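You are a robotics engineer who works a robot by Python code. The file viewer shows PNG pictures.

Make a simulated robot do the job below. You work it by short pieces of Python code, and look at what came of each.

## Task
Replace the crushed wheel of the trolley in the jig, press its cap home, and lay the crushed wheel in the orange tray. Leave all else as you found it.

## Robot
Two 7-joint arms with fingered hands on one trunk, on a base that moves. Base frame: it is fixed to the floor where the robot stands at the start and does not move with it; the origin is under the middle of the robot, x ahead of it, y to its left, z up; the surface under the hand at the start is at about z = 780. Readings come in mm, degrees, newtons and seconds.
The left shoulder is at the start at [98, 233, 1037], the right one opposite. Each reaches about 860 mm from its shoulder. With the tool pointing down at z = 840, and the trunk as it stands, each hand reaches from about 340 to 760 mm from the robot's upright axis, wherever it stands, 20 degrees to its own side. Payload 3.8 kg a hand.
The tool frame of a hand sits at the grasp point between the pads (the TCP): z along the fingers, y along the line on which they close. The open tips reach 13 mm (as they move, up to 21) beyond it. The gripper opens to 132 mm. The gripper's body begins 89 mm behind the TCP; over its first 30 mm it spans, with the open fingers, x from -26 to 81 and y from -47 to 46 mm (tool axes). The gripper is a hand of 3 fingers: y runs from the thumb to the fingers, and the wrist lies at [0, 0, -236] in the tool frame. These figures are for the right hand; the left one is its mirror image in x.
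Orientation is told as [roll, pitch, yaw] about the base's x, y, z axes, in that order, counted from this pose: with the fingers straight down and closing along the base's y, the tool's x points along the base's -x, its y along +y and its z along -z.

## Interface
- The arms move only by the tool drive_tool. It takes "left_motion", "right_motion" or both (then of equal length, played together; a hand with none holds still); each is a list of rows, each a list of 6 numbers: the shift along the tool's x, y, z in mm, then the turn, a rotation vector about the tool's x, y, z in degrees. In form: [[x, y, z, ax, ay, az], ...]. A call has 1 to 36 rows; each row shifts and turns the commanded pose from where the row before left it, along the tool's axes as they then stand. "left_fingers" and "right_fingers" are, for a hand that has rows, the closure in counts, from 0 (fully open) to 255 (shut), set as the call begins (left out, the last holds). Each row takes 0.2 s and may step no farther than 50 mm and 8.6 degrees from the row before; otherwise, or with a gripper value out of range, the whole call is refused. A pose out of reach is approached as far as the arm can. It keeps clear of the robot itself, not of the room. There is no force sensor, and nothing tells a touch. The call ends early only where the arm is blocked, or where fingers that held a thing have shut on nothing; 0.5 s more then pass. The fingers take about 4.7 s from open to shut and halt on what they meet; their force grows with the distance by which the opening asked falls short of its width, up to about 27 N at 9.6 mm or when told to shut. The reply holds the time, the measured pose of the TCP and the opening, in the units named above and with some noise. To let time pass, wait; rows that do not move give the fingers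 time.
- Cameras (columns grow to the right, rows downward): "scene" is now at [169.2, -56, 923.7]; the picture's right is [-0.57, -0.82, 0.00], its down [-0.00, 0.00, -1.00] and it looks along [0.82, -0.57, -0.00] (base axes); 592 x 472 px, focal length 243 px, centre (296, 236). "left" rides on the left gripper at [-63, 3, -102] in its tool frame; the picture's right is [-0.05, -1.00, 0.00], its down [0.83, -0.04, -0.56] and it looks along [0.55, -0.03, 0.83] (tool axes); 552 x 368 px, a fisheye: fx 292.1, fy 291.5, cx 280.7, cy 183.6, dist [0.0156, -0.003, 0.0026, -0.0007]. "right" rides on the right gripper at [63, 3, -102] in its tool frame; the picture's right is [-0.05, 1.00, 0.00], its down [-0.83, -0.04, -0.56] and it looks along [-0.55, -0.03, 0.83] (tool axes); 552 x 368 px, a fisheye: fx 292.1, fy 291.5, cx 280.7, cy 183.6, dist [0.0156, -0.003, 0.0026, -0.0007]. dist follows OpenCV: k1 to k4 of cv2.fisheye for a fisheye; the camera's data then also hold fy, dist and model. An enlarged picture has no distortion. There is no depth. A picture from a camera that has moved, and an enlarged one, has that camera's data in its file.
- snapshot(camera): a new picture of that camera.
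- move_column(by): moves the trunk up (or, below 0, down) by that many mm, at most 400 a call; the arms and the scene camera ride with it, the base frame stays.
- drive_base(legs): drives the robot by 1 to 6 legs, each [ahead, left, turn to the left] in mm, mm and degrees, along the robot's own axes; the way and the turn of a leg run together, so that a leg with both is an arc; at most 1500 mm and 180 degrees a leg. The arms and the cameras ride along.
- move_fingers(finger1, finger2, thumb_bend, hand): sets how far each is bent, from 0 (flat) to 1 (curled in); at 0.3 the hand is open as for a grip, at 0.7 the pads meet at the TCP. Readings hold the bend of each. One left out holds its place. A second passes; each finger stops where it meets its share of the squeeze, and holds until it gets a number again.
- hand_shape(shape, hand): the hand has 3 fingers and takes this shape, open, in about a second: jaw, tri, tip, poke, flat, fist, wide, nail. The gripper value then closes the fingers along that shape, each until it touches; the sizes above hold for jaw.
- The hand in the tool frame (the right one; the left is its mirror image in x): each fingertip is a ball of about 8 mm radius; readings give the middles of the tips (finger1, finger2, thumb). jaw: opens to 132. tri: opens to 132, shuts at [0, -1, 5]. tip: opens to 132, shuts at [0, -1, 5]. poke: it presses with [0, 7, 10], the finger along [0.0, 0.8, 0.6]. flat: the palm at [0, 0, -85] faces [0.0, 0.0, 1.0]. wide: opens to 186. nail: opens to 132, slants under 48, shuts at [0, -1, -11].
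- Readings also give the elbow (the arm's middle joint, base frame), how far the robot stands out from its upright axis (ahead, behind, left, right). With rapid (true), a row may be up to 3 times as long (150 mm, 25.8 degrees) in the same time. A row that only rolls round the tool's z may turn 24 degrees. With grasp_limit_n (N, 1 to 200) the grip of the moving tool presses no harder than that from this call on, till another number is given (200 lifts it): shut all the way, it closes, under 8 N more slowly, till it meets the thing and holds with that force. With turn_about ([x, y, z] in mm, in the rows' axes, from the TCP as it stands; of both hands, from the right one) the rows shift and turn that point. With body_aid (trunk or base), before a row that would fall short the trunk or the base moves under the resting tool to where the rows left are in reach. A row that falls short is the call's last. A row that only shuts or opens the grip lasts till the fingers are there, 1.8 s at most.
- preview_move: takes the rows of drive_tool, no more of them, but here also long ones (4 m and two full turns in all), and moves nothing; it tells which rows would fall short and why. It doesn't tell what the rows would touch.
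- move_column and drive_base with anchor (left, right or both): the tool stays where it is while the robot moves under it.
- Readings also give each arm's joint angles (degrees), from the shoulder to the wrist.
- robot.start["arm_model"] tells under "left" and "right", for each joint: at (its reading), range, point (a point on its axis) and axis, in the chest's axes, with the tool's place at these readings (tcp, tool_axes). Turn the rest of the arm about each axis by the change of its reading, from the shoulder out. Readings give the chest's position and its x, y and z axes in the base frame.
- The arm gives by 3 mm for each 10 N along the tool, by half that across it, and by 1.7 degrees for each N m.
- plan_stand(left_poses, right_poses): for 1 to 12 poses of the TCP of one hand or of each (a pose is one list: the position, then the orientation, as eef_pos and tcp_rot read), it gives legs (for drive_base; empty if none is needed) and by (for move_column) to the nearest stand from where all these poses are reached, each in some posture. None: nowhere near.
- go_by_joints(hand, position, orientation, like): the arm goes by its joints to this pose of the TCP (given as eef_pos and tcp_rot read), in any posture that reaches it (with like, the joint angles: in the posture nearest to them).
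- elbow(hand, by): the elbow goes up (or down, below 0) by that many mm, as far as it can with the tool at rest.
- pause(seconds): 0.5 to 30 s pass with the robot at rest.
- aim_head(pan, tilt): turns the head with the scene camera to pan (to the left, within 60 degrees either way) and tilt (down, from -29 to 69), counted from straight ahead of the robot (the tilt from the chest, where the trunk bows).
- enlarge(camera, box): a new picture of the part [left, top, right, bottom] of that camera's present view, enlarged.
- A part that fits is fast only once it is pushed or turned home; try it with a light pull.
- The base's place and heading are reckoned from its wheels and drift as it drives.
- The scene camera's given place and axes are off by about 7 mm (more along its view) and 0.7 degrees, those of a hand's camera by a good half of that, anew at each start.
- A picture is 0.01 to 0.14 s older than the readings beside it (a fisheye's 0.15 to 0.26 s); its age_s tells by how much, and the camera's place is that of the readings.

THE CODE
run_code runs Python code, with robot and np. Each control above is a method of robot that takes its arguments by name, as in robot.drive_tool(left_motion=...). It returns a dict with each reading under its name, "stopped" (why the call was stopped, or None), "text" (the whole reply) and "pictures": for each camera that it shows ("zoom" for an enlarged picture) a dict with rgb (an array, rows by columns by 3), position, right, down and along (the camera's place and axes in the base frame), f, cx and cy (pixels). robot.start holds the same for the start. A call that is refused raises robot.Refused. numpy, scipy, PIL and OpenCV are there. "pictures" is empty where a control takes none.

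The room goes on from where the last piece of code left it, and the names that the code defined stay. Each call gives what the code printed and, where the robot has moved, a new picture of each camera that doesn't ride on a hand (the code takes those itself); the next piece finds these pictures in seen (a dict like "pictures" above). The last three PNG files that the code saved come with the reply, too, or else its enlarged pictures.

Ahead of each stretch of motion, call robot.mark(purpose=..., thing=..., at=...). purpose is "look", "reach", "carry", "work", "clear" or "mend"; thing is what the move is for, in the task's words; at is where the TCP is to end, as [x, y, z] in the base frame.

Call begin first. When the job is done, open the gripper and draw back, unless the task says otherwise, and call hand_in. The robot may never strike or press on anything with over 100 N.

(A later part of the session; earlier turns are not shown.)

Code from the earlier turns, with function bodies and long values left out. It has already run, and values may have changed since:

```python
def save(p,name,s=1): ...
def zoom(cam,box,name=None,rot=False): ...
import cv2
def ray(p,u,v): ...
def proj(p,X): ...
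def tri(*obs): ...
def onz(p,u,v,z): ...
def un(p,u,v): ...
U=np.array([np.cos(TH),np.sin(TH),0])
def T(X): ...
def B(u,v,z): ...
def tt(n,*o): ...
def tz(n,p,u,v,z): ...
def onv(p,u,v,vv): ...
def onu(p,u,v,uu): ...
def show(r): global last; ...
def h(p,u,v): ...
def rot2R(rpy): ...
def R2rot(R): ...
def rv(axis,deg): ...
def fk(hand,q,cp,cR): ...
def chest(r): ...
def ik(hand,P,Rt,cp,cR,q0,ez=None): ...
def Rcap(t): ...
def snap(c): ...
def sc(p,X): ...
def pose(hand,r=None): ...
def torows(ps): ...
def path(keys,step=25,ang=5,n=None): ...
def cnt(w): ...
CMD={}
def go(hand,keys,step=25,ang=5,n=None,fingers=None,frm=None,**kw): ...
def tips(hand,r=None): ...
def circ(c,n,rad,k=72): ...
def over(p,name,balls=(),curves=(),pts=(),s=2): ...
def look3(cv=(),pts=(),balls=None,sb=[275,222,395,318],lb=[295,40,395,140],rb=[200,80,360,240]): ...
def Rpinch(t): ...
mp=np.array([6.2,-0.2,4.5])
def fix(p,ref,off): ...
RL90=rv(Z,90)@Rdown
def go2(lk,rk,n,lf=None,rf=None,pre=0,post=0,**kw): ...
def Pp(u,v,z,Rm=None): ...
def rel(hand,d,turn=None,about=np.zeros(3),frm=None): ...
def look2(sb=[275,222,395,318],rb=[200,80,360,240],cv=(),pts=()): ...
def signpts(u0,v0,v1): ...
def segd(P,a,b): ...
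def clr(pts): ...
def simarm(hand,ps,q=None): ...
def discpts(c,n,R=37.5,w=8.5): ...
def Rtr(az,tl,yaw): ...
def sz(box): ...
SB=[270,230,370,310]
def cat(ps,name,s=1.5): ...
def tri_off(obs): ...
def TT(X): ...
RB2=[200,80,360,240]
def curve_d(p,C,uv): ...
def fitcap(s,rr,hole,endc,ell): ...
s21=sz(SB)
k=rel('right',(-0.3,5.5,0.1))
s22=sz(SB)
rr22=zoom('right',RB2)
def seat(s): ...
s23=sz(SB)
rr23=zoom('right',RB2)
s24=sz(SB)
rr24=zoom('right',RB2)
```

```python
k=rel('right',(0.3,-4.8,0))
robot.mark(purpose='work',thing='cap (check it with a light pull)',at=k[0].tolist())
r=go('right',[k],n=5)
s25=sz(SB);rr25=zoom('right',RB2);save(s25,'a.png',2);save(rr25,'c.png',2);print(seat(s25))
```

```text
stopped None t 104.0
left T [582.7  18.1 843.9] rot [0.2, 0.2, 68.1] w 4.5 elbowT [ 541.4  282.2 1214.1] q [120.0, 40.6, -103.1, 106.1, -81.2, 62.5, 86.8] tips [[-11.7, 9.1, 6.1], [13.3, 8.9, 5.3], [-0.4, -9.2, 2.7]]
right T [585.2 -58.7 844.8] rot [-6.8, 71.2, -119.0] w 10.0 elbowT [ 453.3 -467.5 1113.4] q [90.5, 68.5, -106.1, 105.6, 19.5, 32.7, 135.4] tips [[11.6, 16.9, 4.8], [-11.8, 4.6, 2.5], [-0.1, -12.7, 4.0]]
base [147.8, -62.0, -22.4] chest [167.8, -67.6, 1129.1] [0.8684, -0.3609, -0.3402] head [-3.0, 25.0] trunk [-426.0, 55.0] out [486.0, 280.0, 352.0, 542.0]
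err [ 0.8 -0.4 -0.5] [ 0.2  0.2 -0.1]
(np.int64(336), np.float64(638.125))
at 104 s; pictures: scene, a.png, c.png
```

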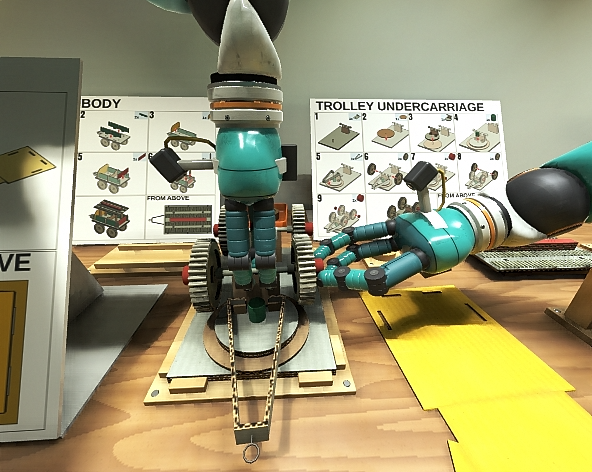

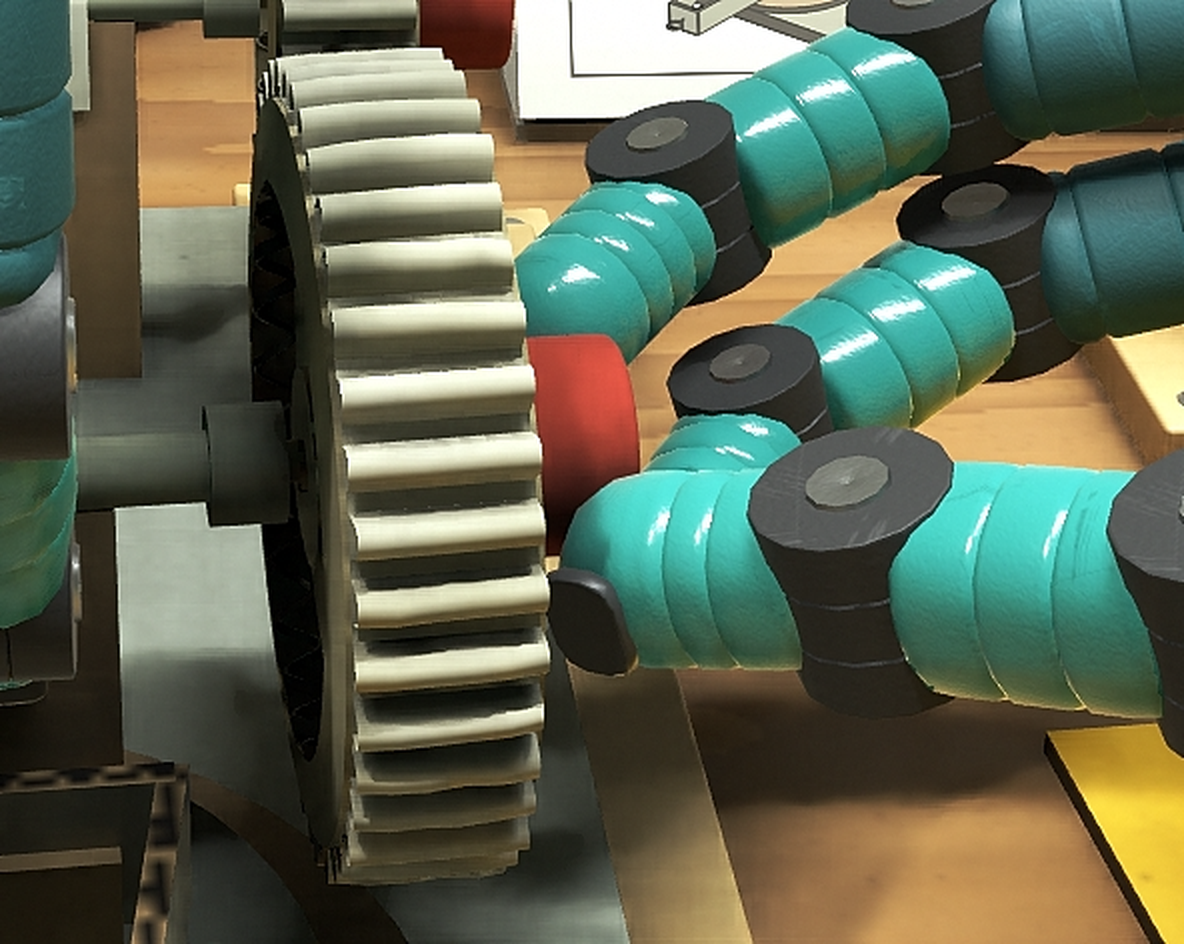

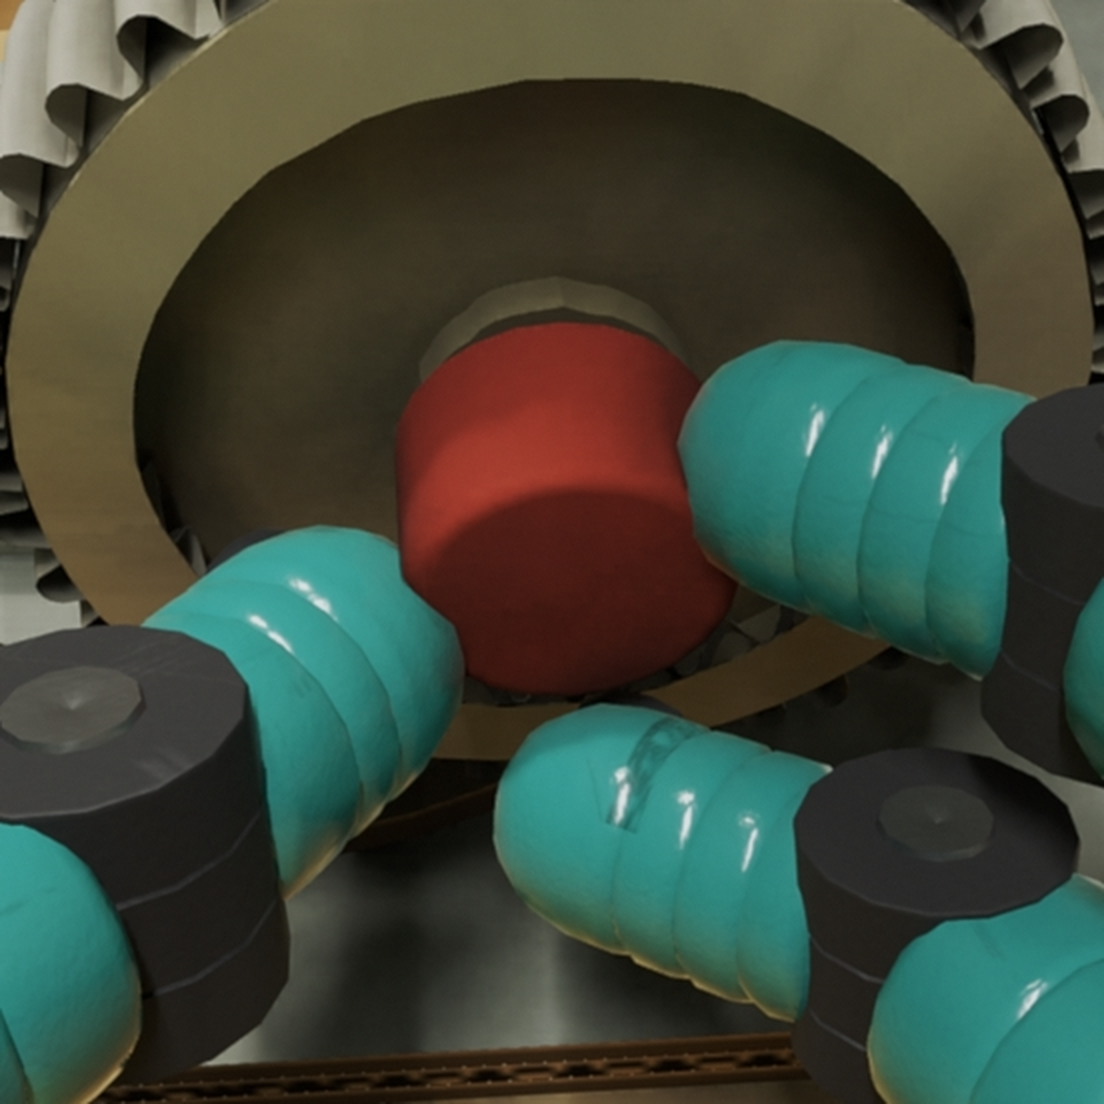

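```python
r=go('right',[rel('right',(0.1,-1.6,0))],n=3)
s26=sz(SB);rr26=zoom('right',RB2);save(s26,'a.png',2);save(rr26,'c.png',2);print(seat(s26))
```

```text
stopped None t 104.9
left T [582.7  17.6 843.9] rot [0.2, 0.3, 68.1] w 4.6 elbowT [ 541.4  282.2 1214.1] q [120.0, 40.5, -103.1, 106.1, -81.3, 62.5, 86.8] tips [[-12.4, 10.1, 3.8], [13.3, 8.9, 5.3], [-0.4, -9.2, 2.7]]
right T [584.9 -59.3 843.9] rot [-6.7, 71.2, -118.9] w 10.0 elbowT [ 452.6 -465.7 1116.5] q [90.6, 68.6, -106.2, 105.5, 19.4, 32.8, 135.5] tips [[11.6, 16.9, 4.8], [-11.8, 4.6, 2.5], [-0.1, -12.7, 4.0]]
base [147.8, -62.0, -22.4] chest [167.8, -67.5, 1129.1] [0.8684, -0.3609, -0.3401] head [-3.0, 25.0] trunk [-426.0, 55.0] out [486.0, 280.0, 352.0, 542.0]
err [ 0.5  0.5 -1.4] [ 0.2  0.2 -0.1]
(np.int64(338), np.float64(645.25))
at 105 s; pictures: scene, a.png, c.png
```

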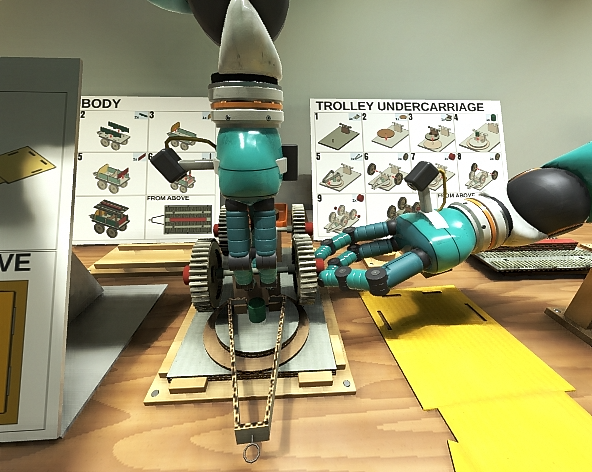

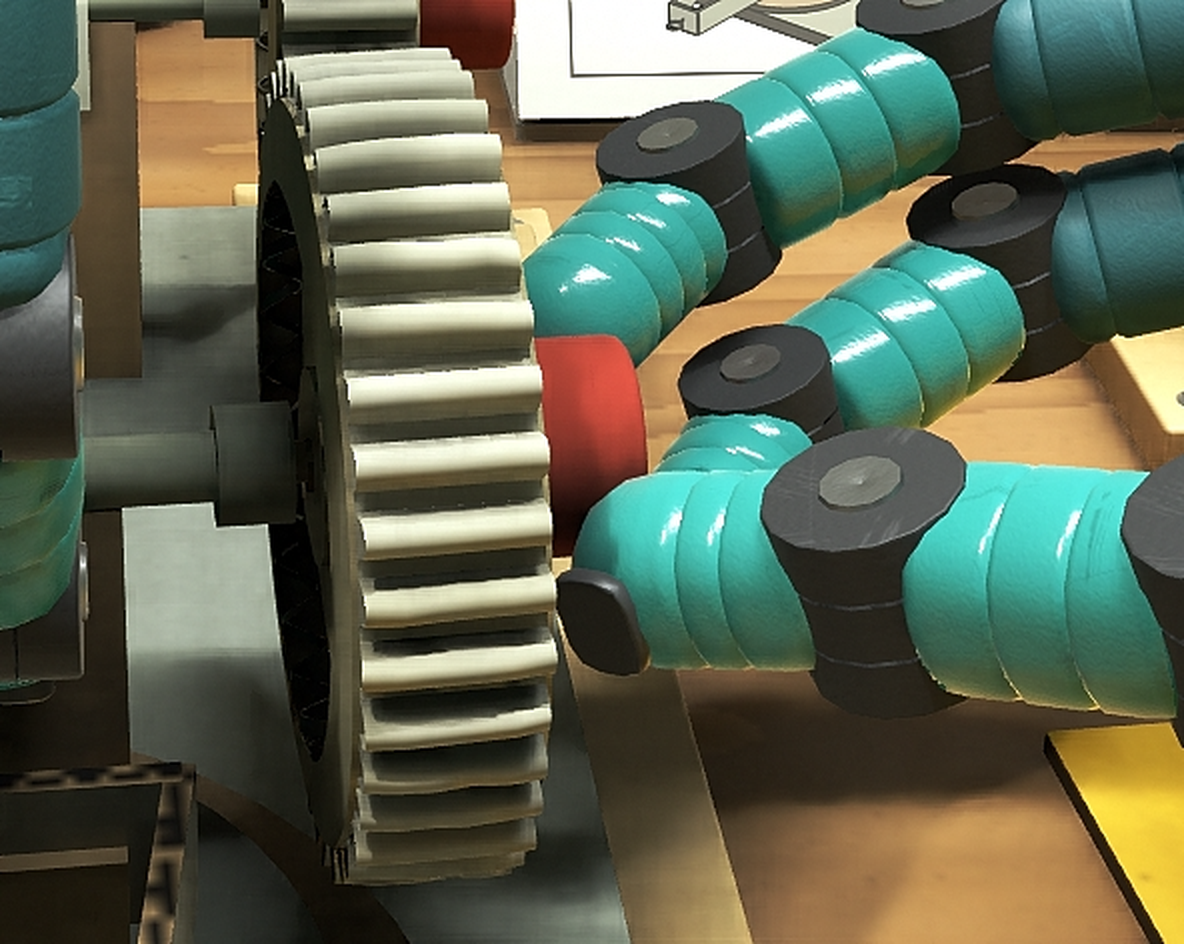

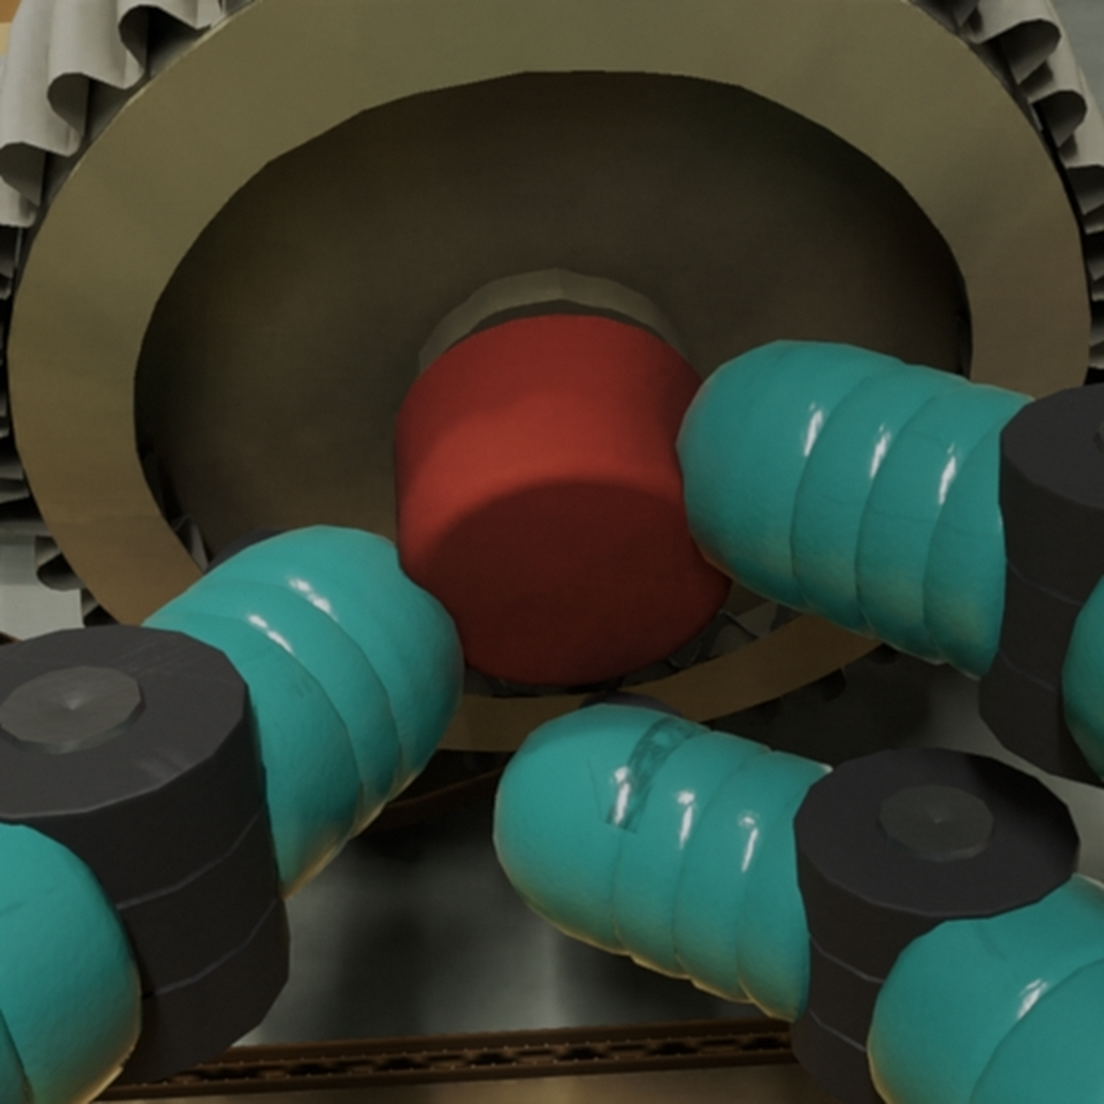

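```python
r=go('right',[rel('right',(0,-1.3,0))],n=3)
s27=sz(SB);rr27=zoom('right',RB2);save(s27,'a.png',2);save(rr27,'c.png',2);print(seat(s27))
def shift(a,b,box):
    g=lambda p:cv2.resize(cv2.cvtColor(np.asarray(p['rgb']).astype(np.uint8),cv2.COLOR_RGB2GRAY),None,fx=8,fy=8,interpolation=cv2.INTER_CUBIC)
    x0,y0,x1,y1=[v*4 for v in box];m=120
    res=cv2.matchTemplate(g(b)[y0-m:y1+m,x0-m:x1+m],g(a)[y0:y1,x0:x1],cv2.TM_CCOEFF_NORMED);l=cv2.minMaxLoc(res)[3];return (l[0]-m)/4,(l[1]-m)/4
for s_ in (s22,s23,s24,s25,s26,s27):
    d=shift(s21,s_,(185,395,250,540));print(d,seat(s_)[1]-216-d[0])
```

```text
stopped None t 106.0
left T [584.1  18.6 845.5] rot [0.2, 0.3, 68.0] w 4.6 elbowT [ 541.4  282.2 1214.1] q [120.0, 40.5, -103.1, 106.0, -81.3, 62.5, 86.8] tips [[-12.4, 10.1, 3.8], [13.3, 8.9, 5.3], [-0.4, -9.2, 2.7]]
right T [584.5 -60.2 844.1] rot [-6.8, 71.2, -119.0] w 9.6 elbowT [ 452.6 -465.7 1116.5] q [90.6, 68.7, -106.2, 105.5, 19.3, 33.0, 135.5] tips [[11.6, 16.9, 4.8], [-11.8, 4.6, 2.5], [-0.4, -13.9, 4.4]]
base [147.8, -62.1, -22.4] chest [167.8, -67.5, 1129.1] [0.8684, -0.3609, -0.3401] head [-3.0, 25.0] trunk [-426.0, 55.0] out [486.0, 280.0, 352.0, 543.0]
err [ 0.1  0.9 -1.2] [ 0.2  0.2 -0.1]
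(np.int64(342), np.float64(654.75))
(-4.0, -0.25) 441.0
(-11.25, -2.25) 431.5
(-18.0, -1.25) 430.875
(-9.75, -0.5) 431.875
(-2.25, -0.5) 431.5
(6.0, 1.75) 432.75
at 106 s; pictures: scene, a.png, c.png
```

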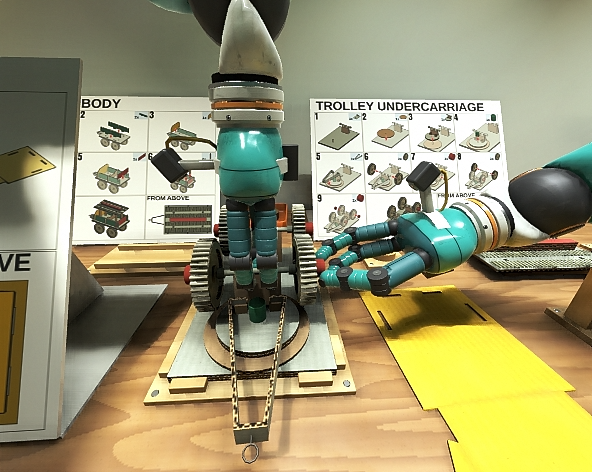

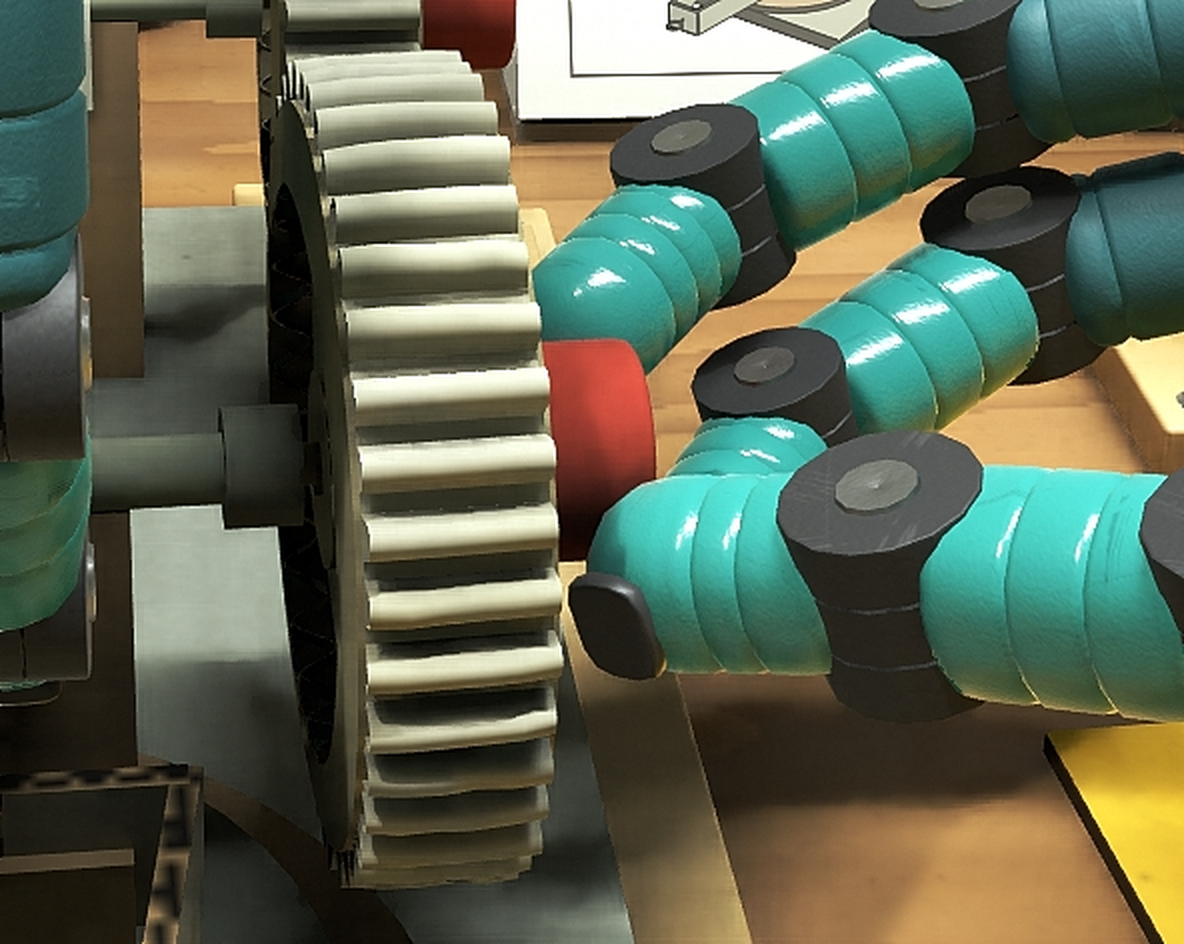

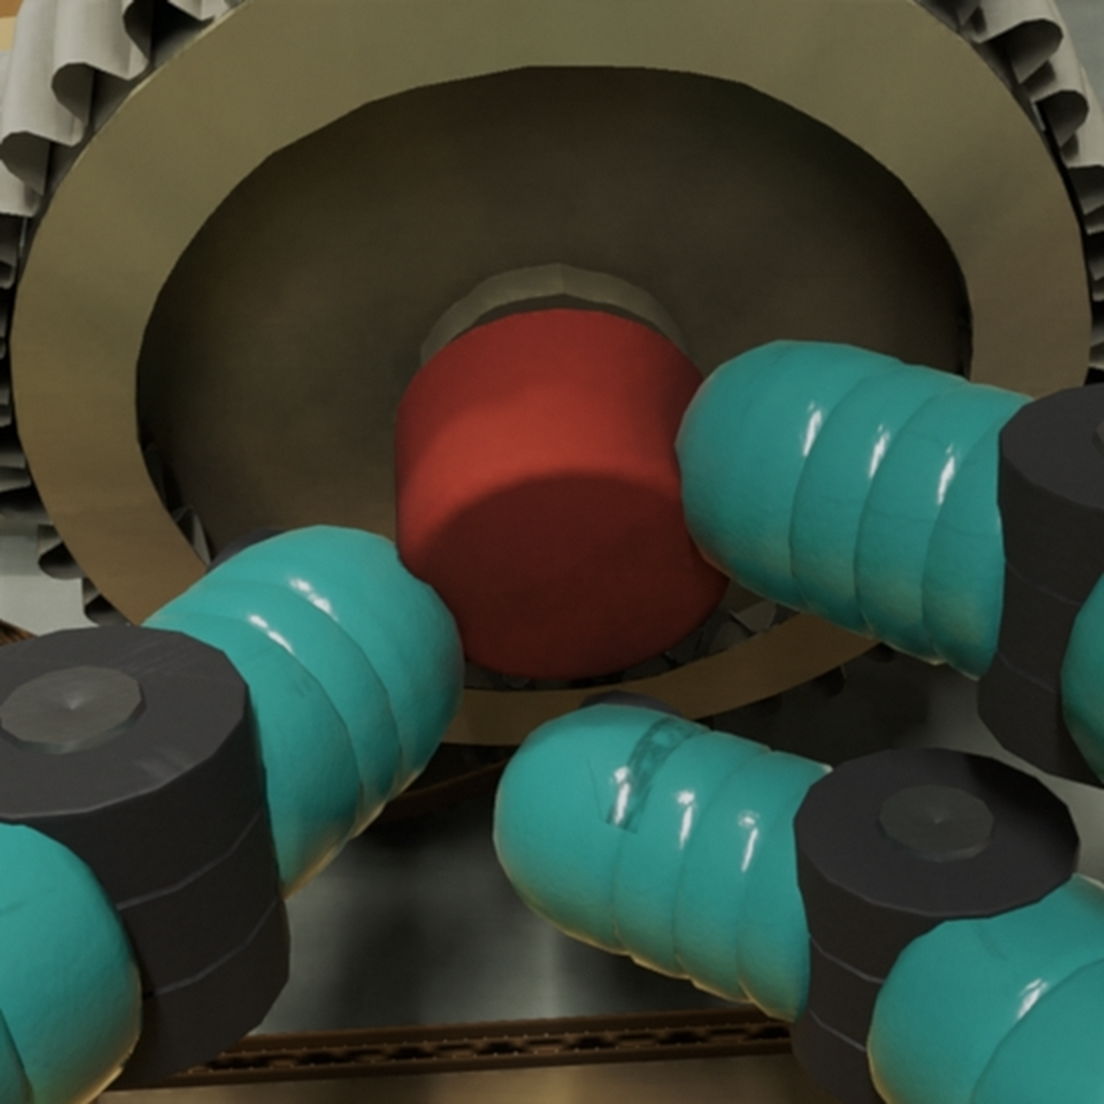

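```python
r=go('right',[rel('right',(0,2.2,0))],n=2)
k=rel('right',(-10,-85,75),rv(U,-4),mp)
robot.mark(purpose='clear',thing='cap and trolley',at=k[0].tolist())
ps=path([CMD['right'],rel('right',(0.5,-16,3)),k],n=12)
r=robot.drive_tool(right_motion=[[0]*6]*5+torows(ps),right_fingers=cnt(70));show(r);CMD['right']=k
robot.mark(purpose='clear',thing='trolley',at=B(580,18,965).tolist())
ps=path([CMD['left'],(B(582.4,18,965),RL90)],n=8)
r=robot.drive_tool(left_motion=[[0]*6]*4+torows(ps),left_fingers=cnt(65));show(r);CMD['left']=ps[-1]
s28=sz(SB);d=shift(s21,s28,(185,395,250,540));print(d,seat(s28)[1]-216-d[0])
save(zoom('scene',[170,180,360,345]),'a.png',2);save(zoom('scene',[255,232,355,312]),'b.png',2);save(snap('right'),'c.png',2)
```

```text
stopped None t 106.6
left T [584.1  18.7 845.5] rot [0.2, 0.3, 68.0] w 4.6 elbowT [ 541.4  282.2 1214.1] q [120.0, 40.5, -103.1, 106.0, -81.3, 62.5, 86.7] tips [[-12.4, 10.1, 3.8], [13.3, 8.9, 5.3], [-0.4, -9.2, 2.7]]
right T [583.9 -59.2 844.8] rot [-6.7, 71.2, -118.9] w 10.0 elbowT [ 452.6 -465.7 1116.5] q [90.5, 68.6, -106.1, 105.6, 19.4, 32.7, 135.4] tips [[11.6, 16.9, 4.8], [-11.9, 5.5, 2.3], [-0.4, -13.9, 4.4]]
base [147.8, -62.1, -22.4] chest [167.7, -67.7, 1129.2] [0.8684, -0.361, -0.3401] head [-3.0, 25.0] trunk [-426.0, 55.0] out [485.0, 280.0, 352.0, 542.0]
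err [-0.6 -0.2 -0.5] [ 0.2  0.2 -0.1]
stopped None t 111.7
left T [583.4  18.6 844.2] rot [0.2, 0.2, 68.0] w 5.0 elbowT [ 540.5  285.2 1215.3] q [119.9, 40.4, -103.2, 106.0, -81.3, 62.4, 86.7] tips [[-12.4, 10.1, 3.8], [13.3, 8.9, 5.3], [0.2, -10.2, 3.3]]
right T [ 574.6 -145.4  921.2] rot [-5.1, 66.8, -117.4] w 69.3 elbowT [ 388.1 -509.3 1201.6] q [107.0, 86.0, -117.4, 112.4, 9.0, 41.1, 148.8] tips [[12.4, 43.4, 4.7], [-12.1, 41.5, 4.7], [-0.3, -44.6, 3.8]]
base [147.8, -62.0, -22.4] chest [167.4, -67.5, 1129.8] [0.869, -0.3611, -0.3383] head [-3.0, 25.0] trunk [-426.0, 55.0] out [489.0, 280.0, 352.0, 584.0]
stopped None t 115.8
left T [583.3  17.8 967.5] rot [0.2, 0.2, 68.1] w 64.1 elbowT [ 518.5  303.6 1272. ] q [129.4, 46.7, -94.6, 106.3, -68.8, 74.2, 82.1] tips [[-12.5, 39.6, 5.0], [11.6, 39.5, 5.5], [0.0, -42.3, 3.8]]
right T [ 574.9 -145.1  921.1] rot [-5.2, 66.9, -117.6] w 69.3 elbowT [ 390.2 -505.6 1202.2] q [107.0, 85.9, -117.4, 112.4, 9.0, 41.1, 148.8] tips [[12.4, 43.4, 4.7], [-12.1, 41.5, 4.7], [-0.3, -44.6, 3.8]]
base [147.8, -62.1, -22.4] chest [167.6, -67.6, 1129.8] [0.8689, -0.3611, -0.3385] head [-3.0, 25.0] trunk [-426.0, 55.0] out [499.0, 280.0, 368.0, 584.0]
(-4.0, 8.75) 432.375
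at 116 s; pictures: scene, a.png, b.png, c.png
```

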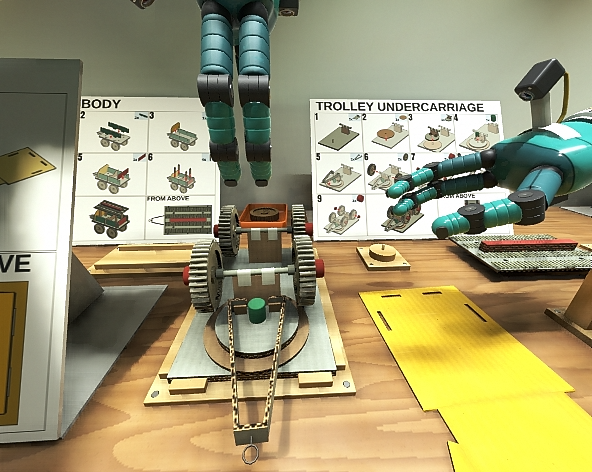

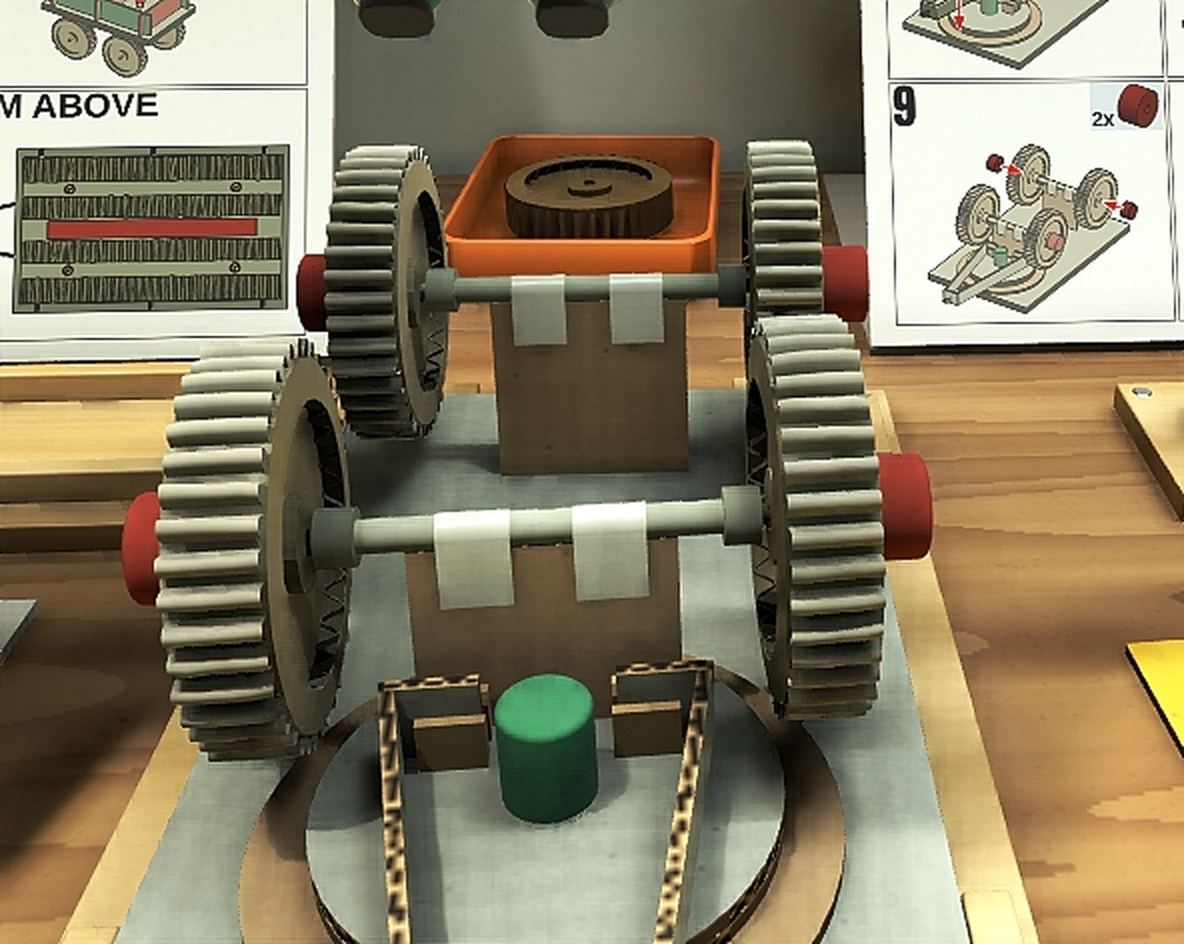

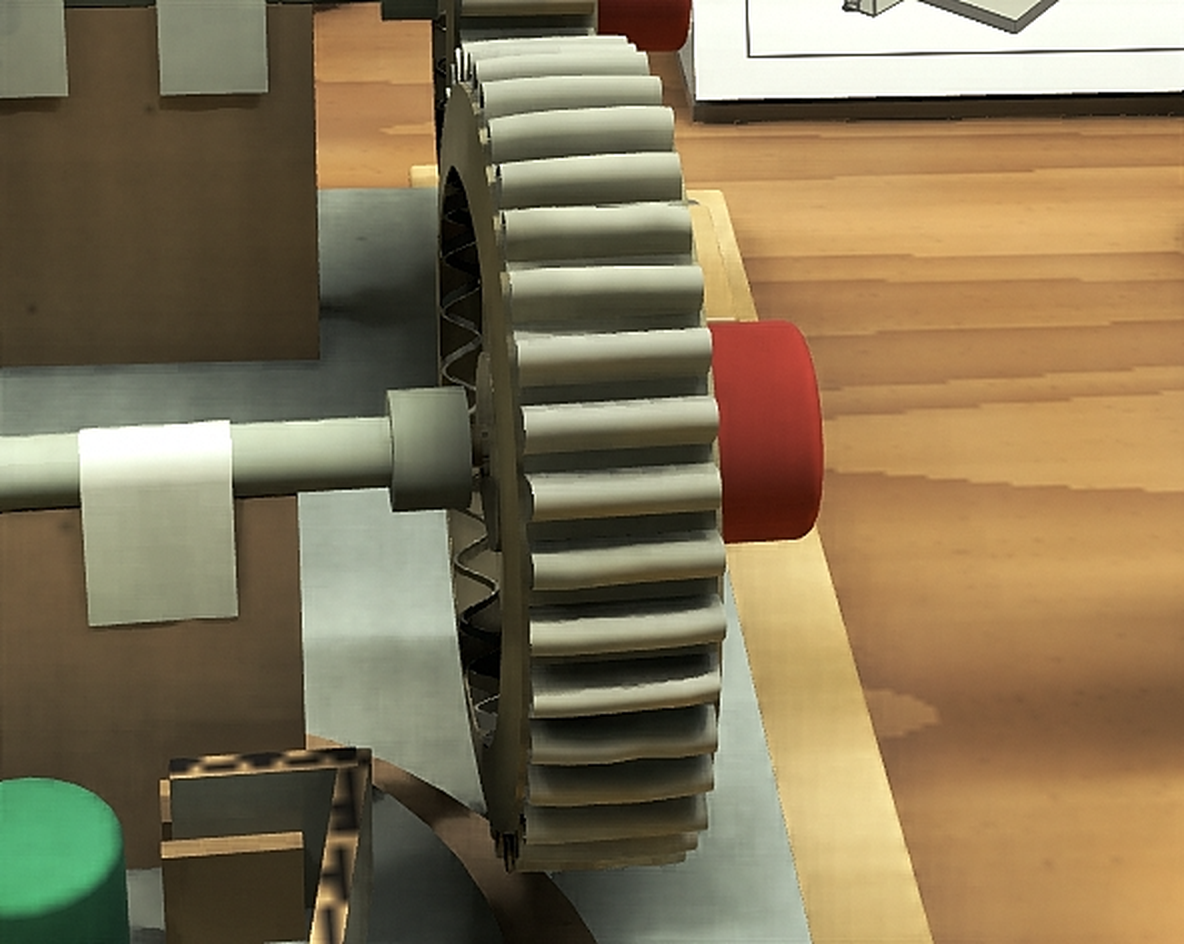

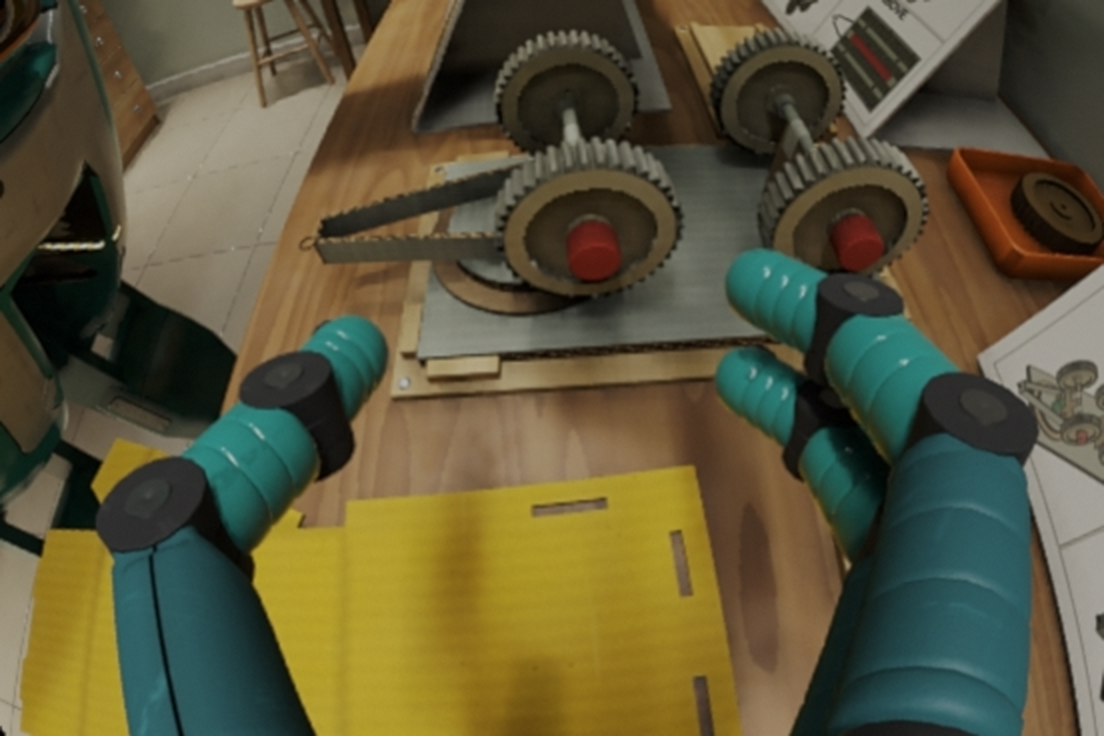

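Request:
hand_in()

```text
Handed in.
```

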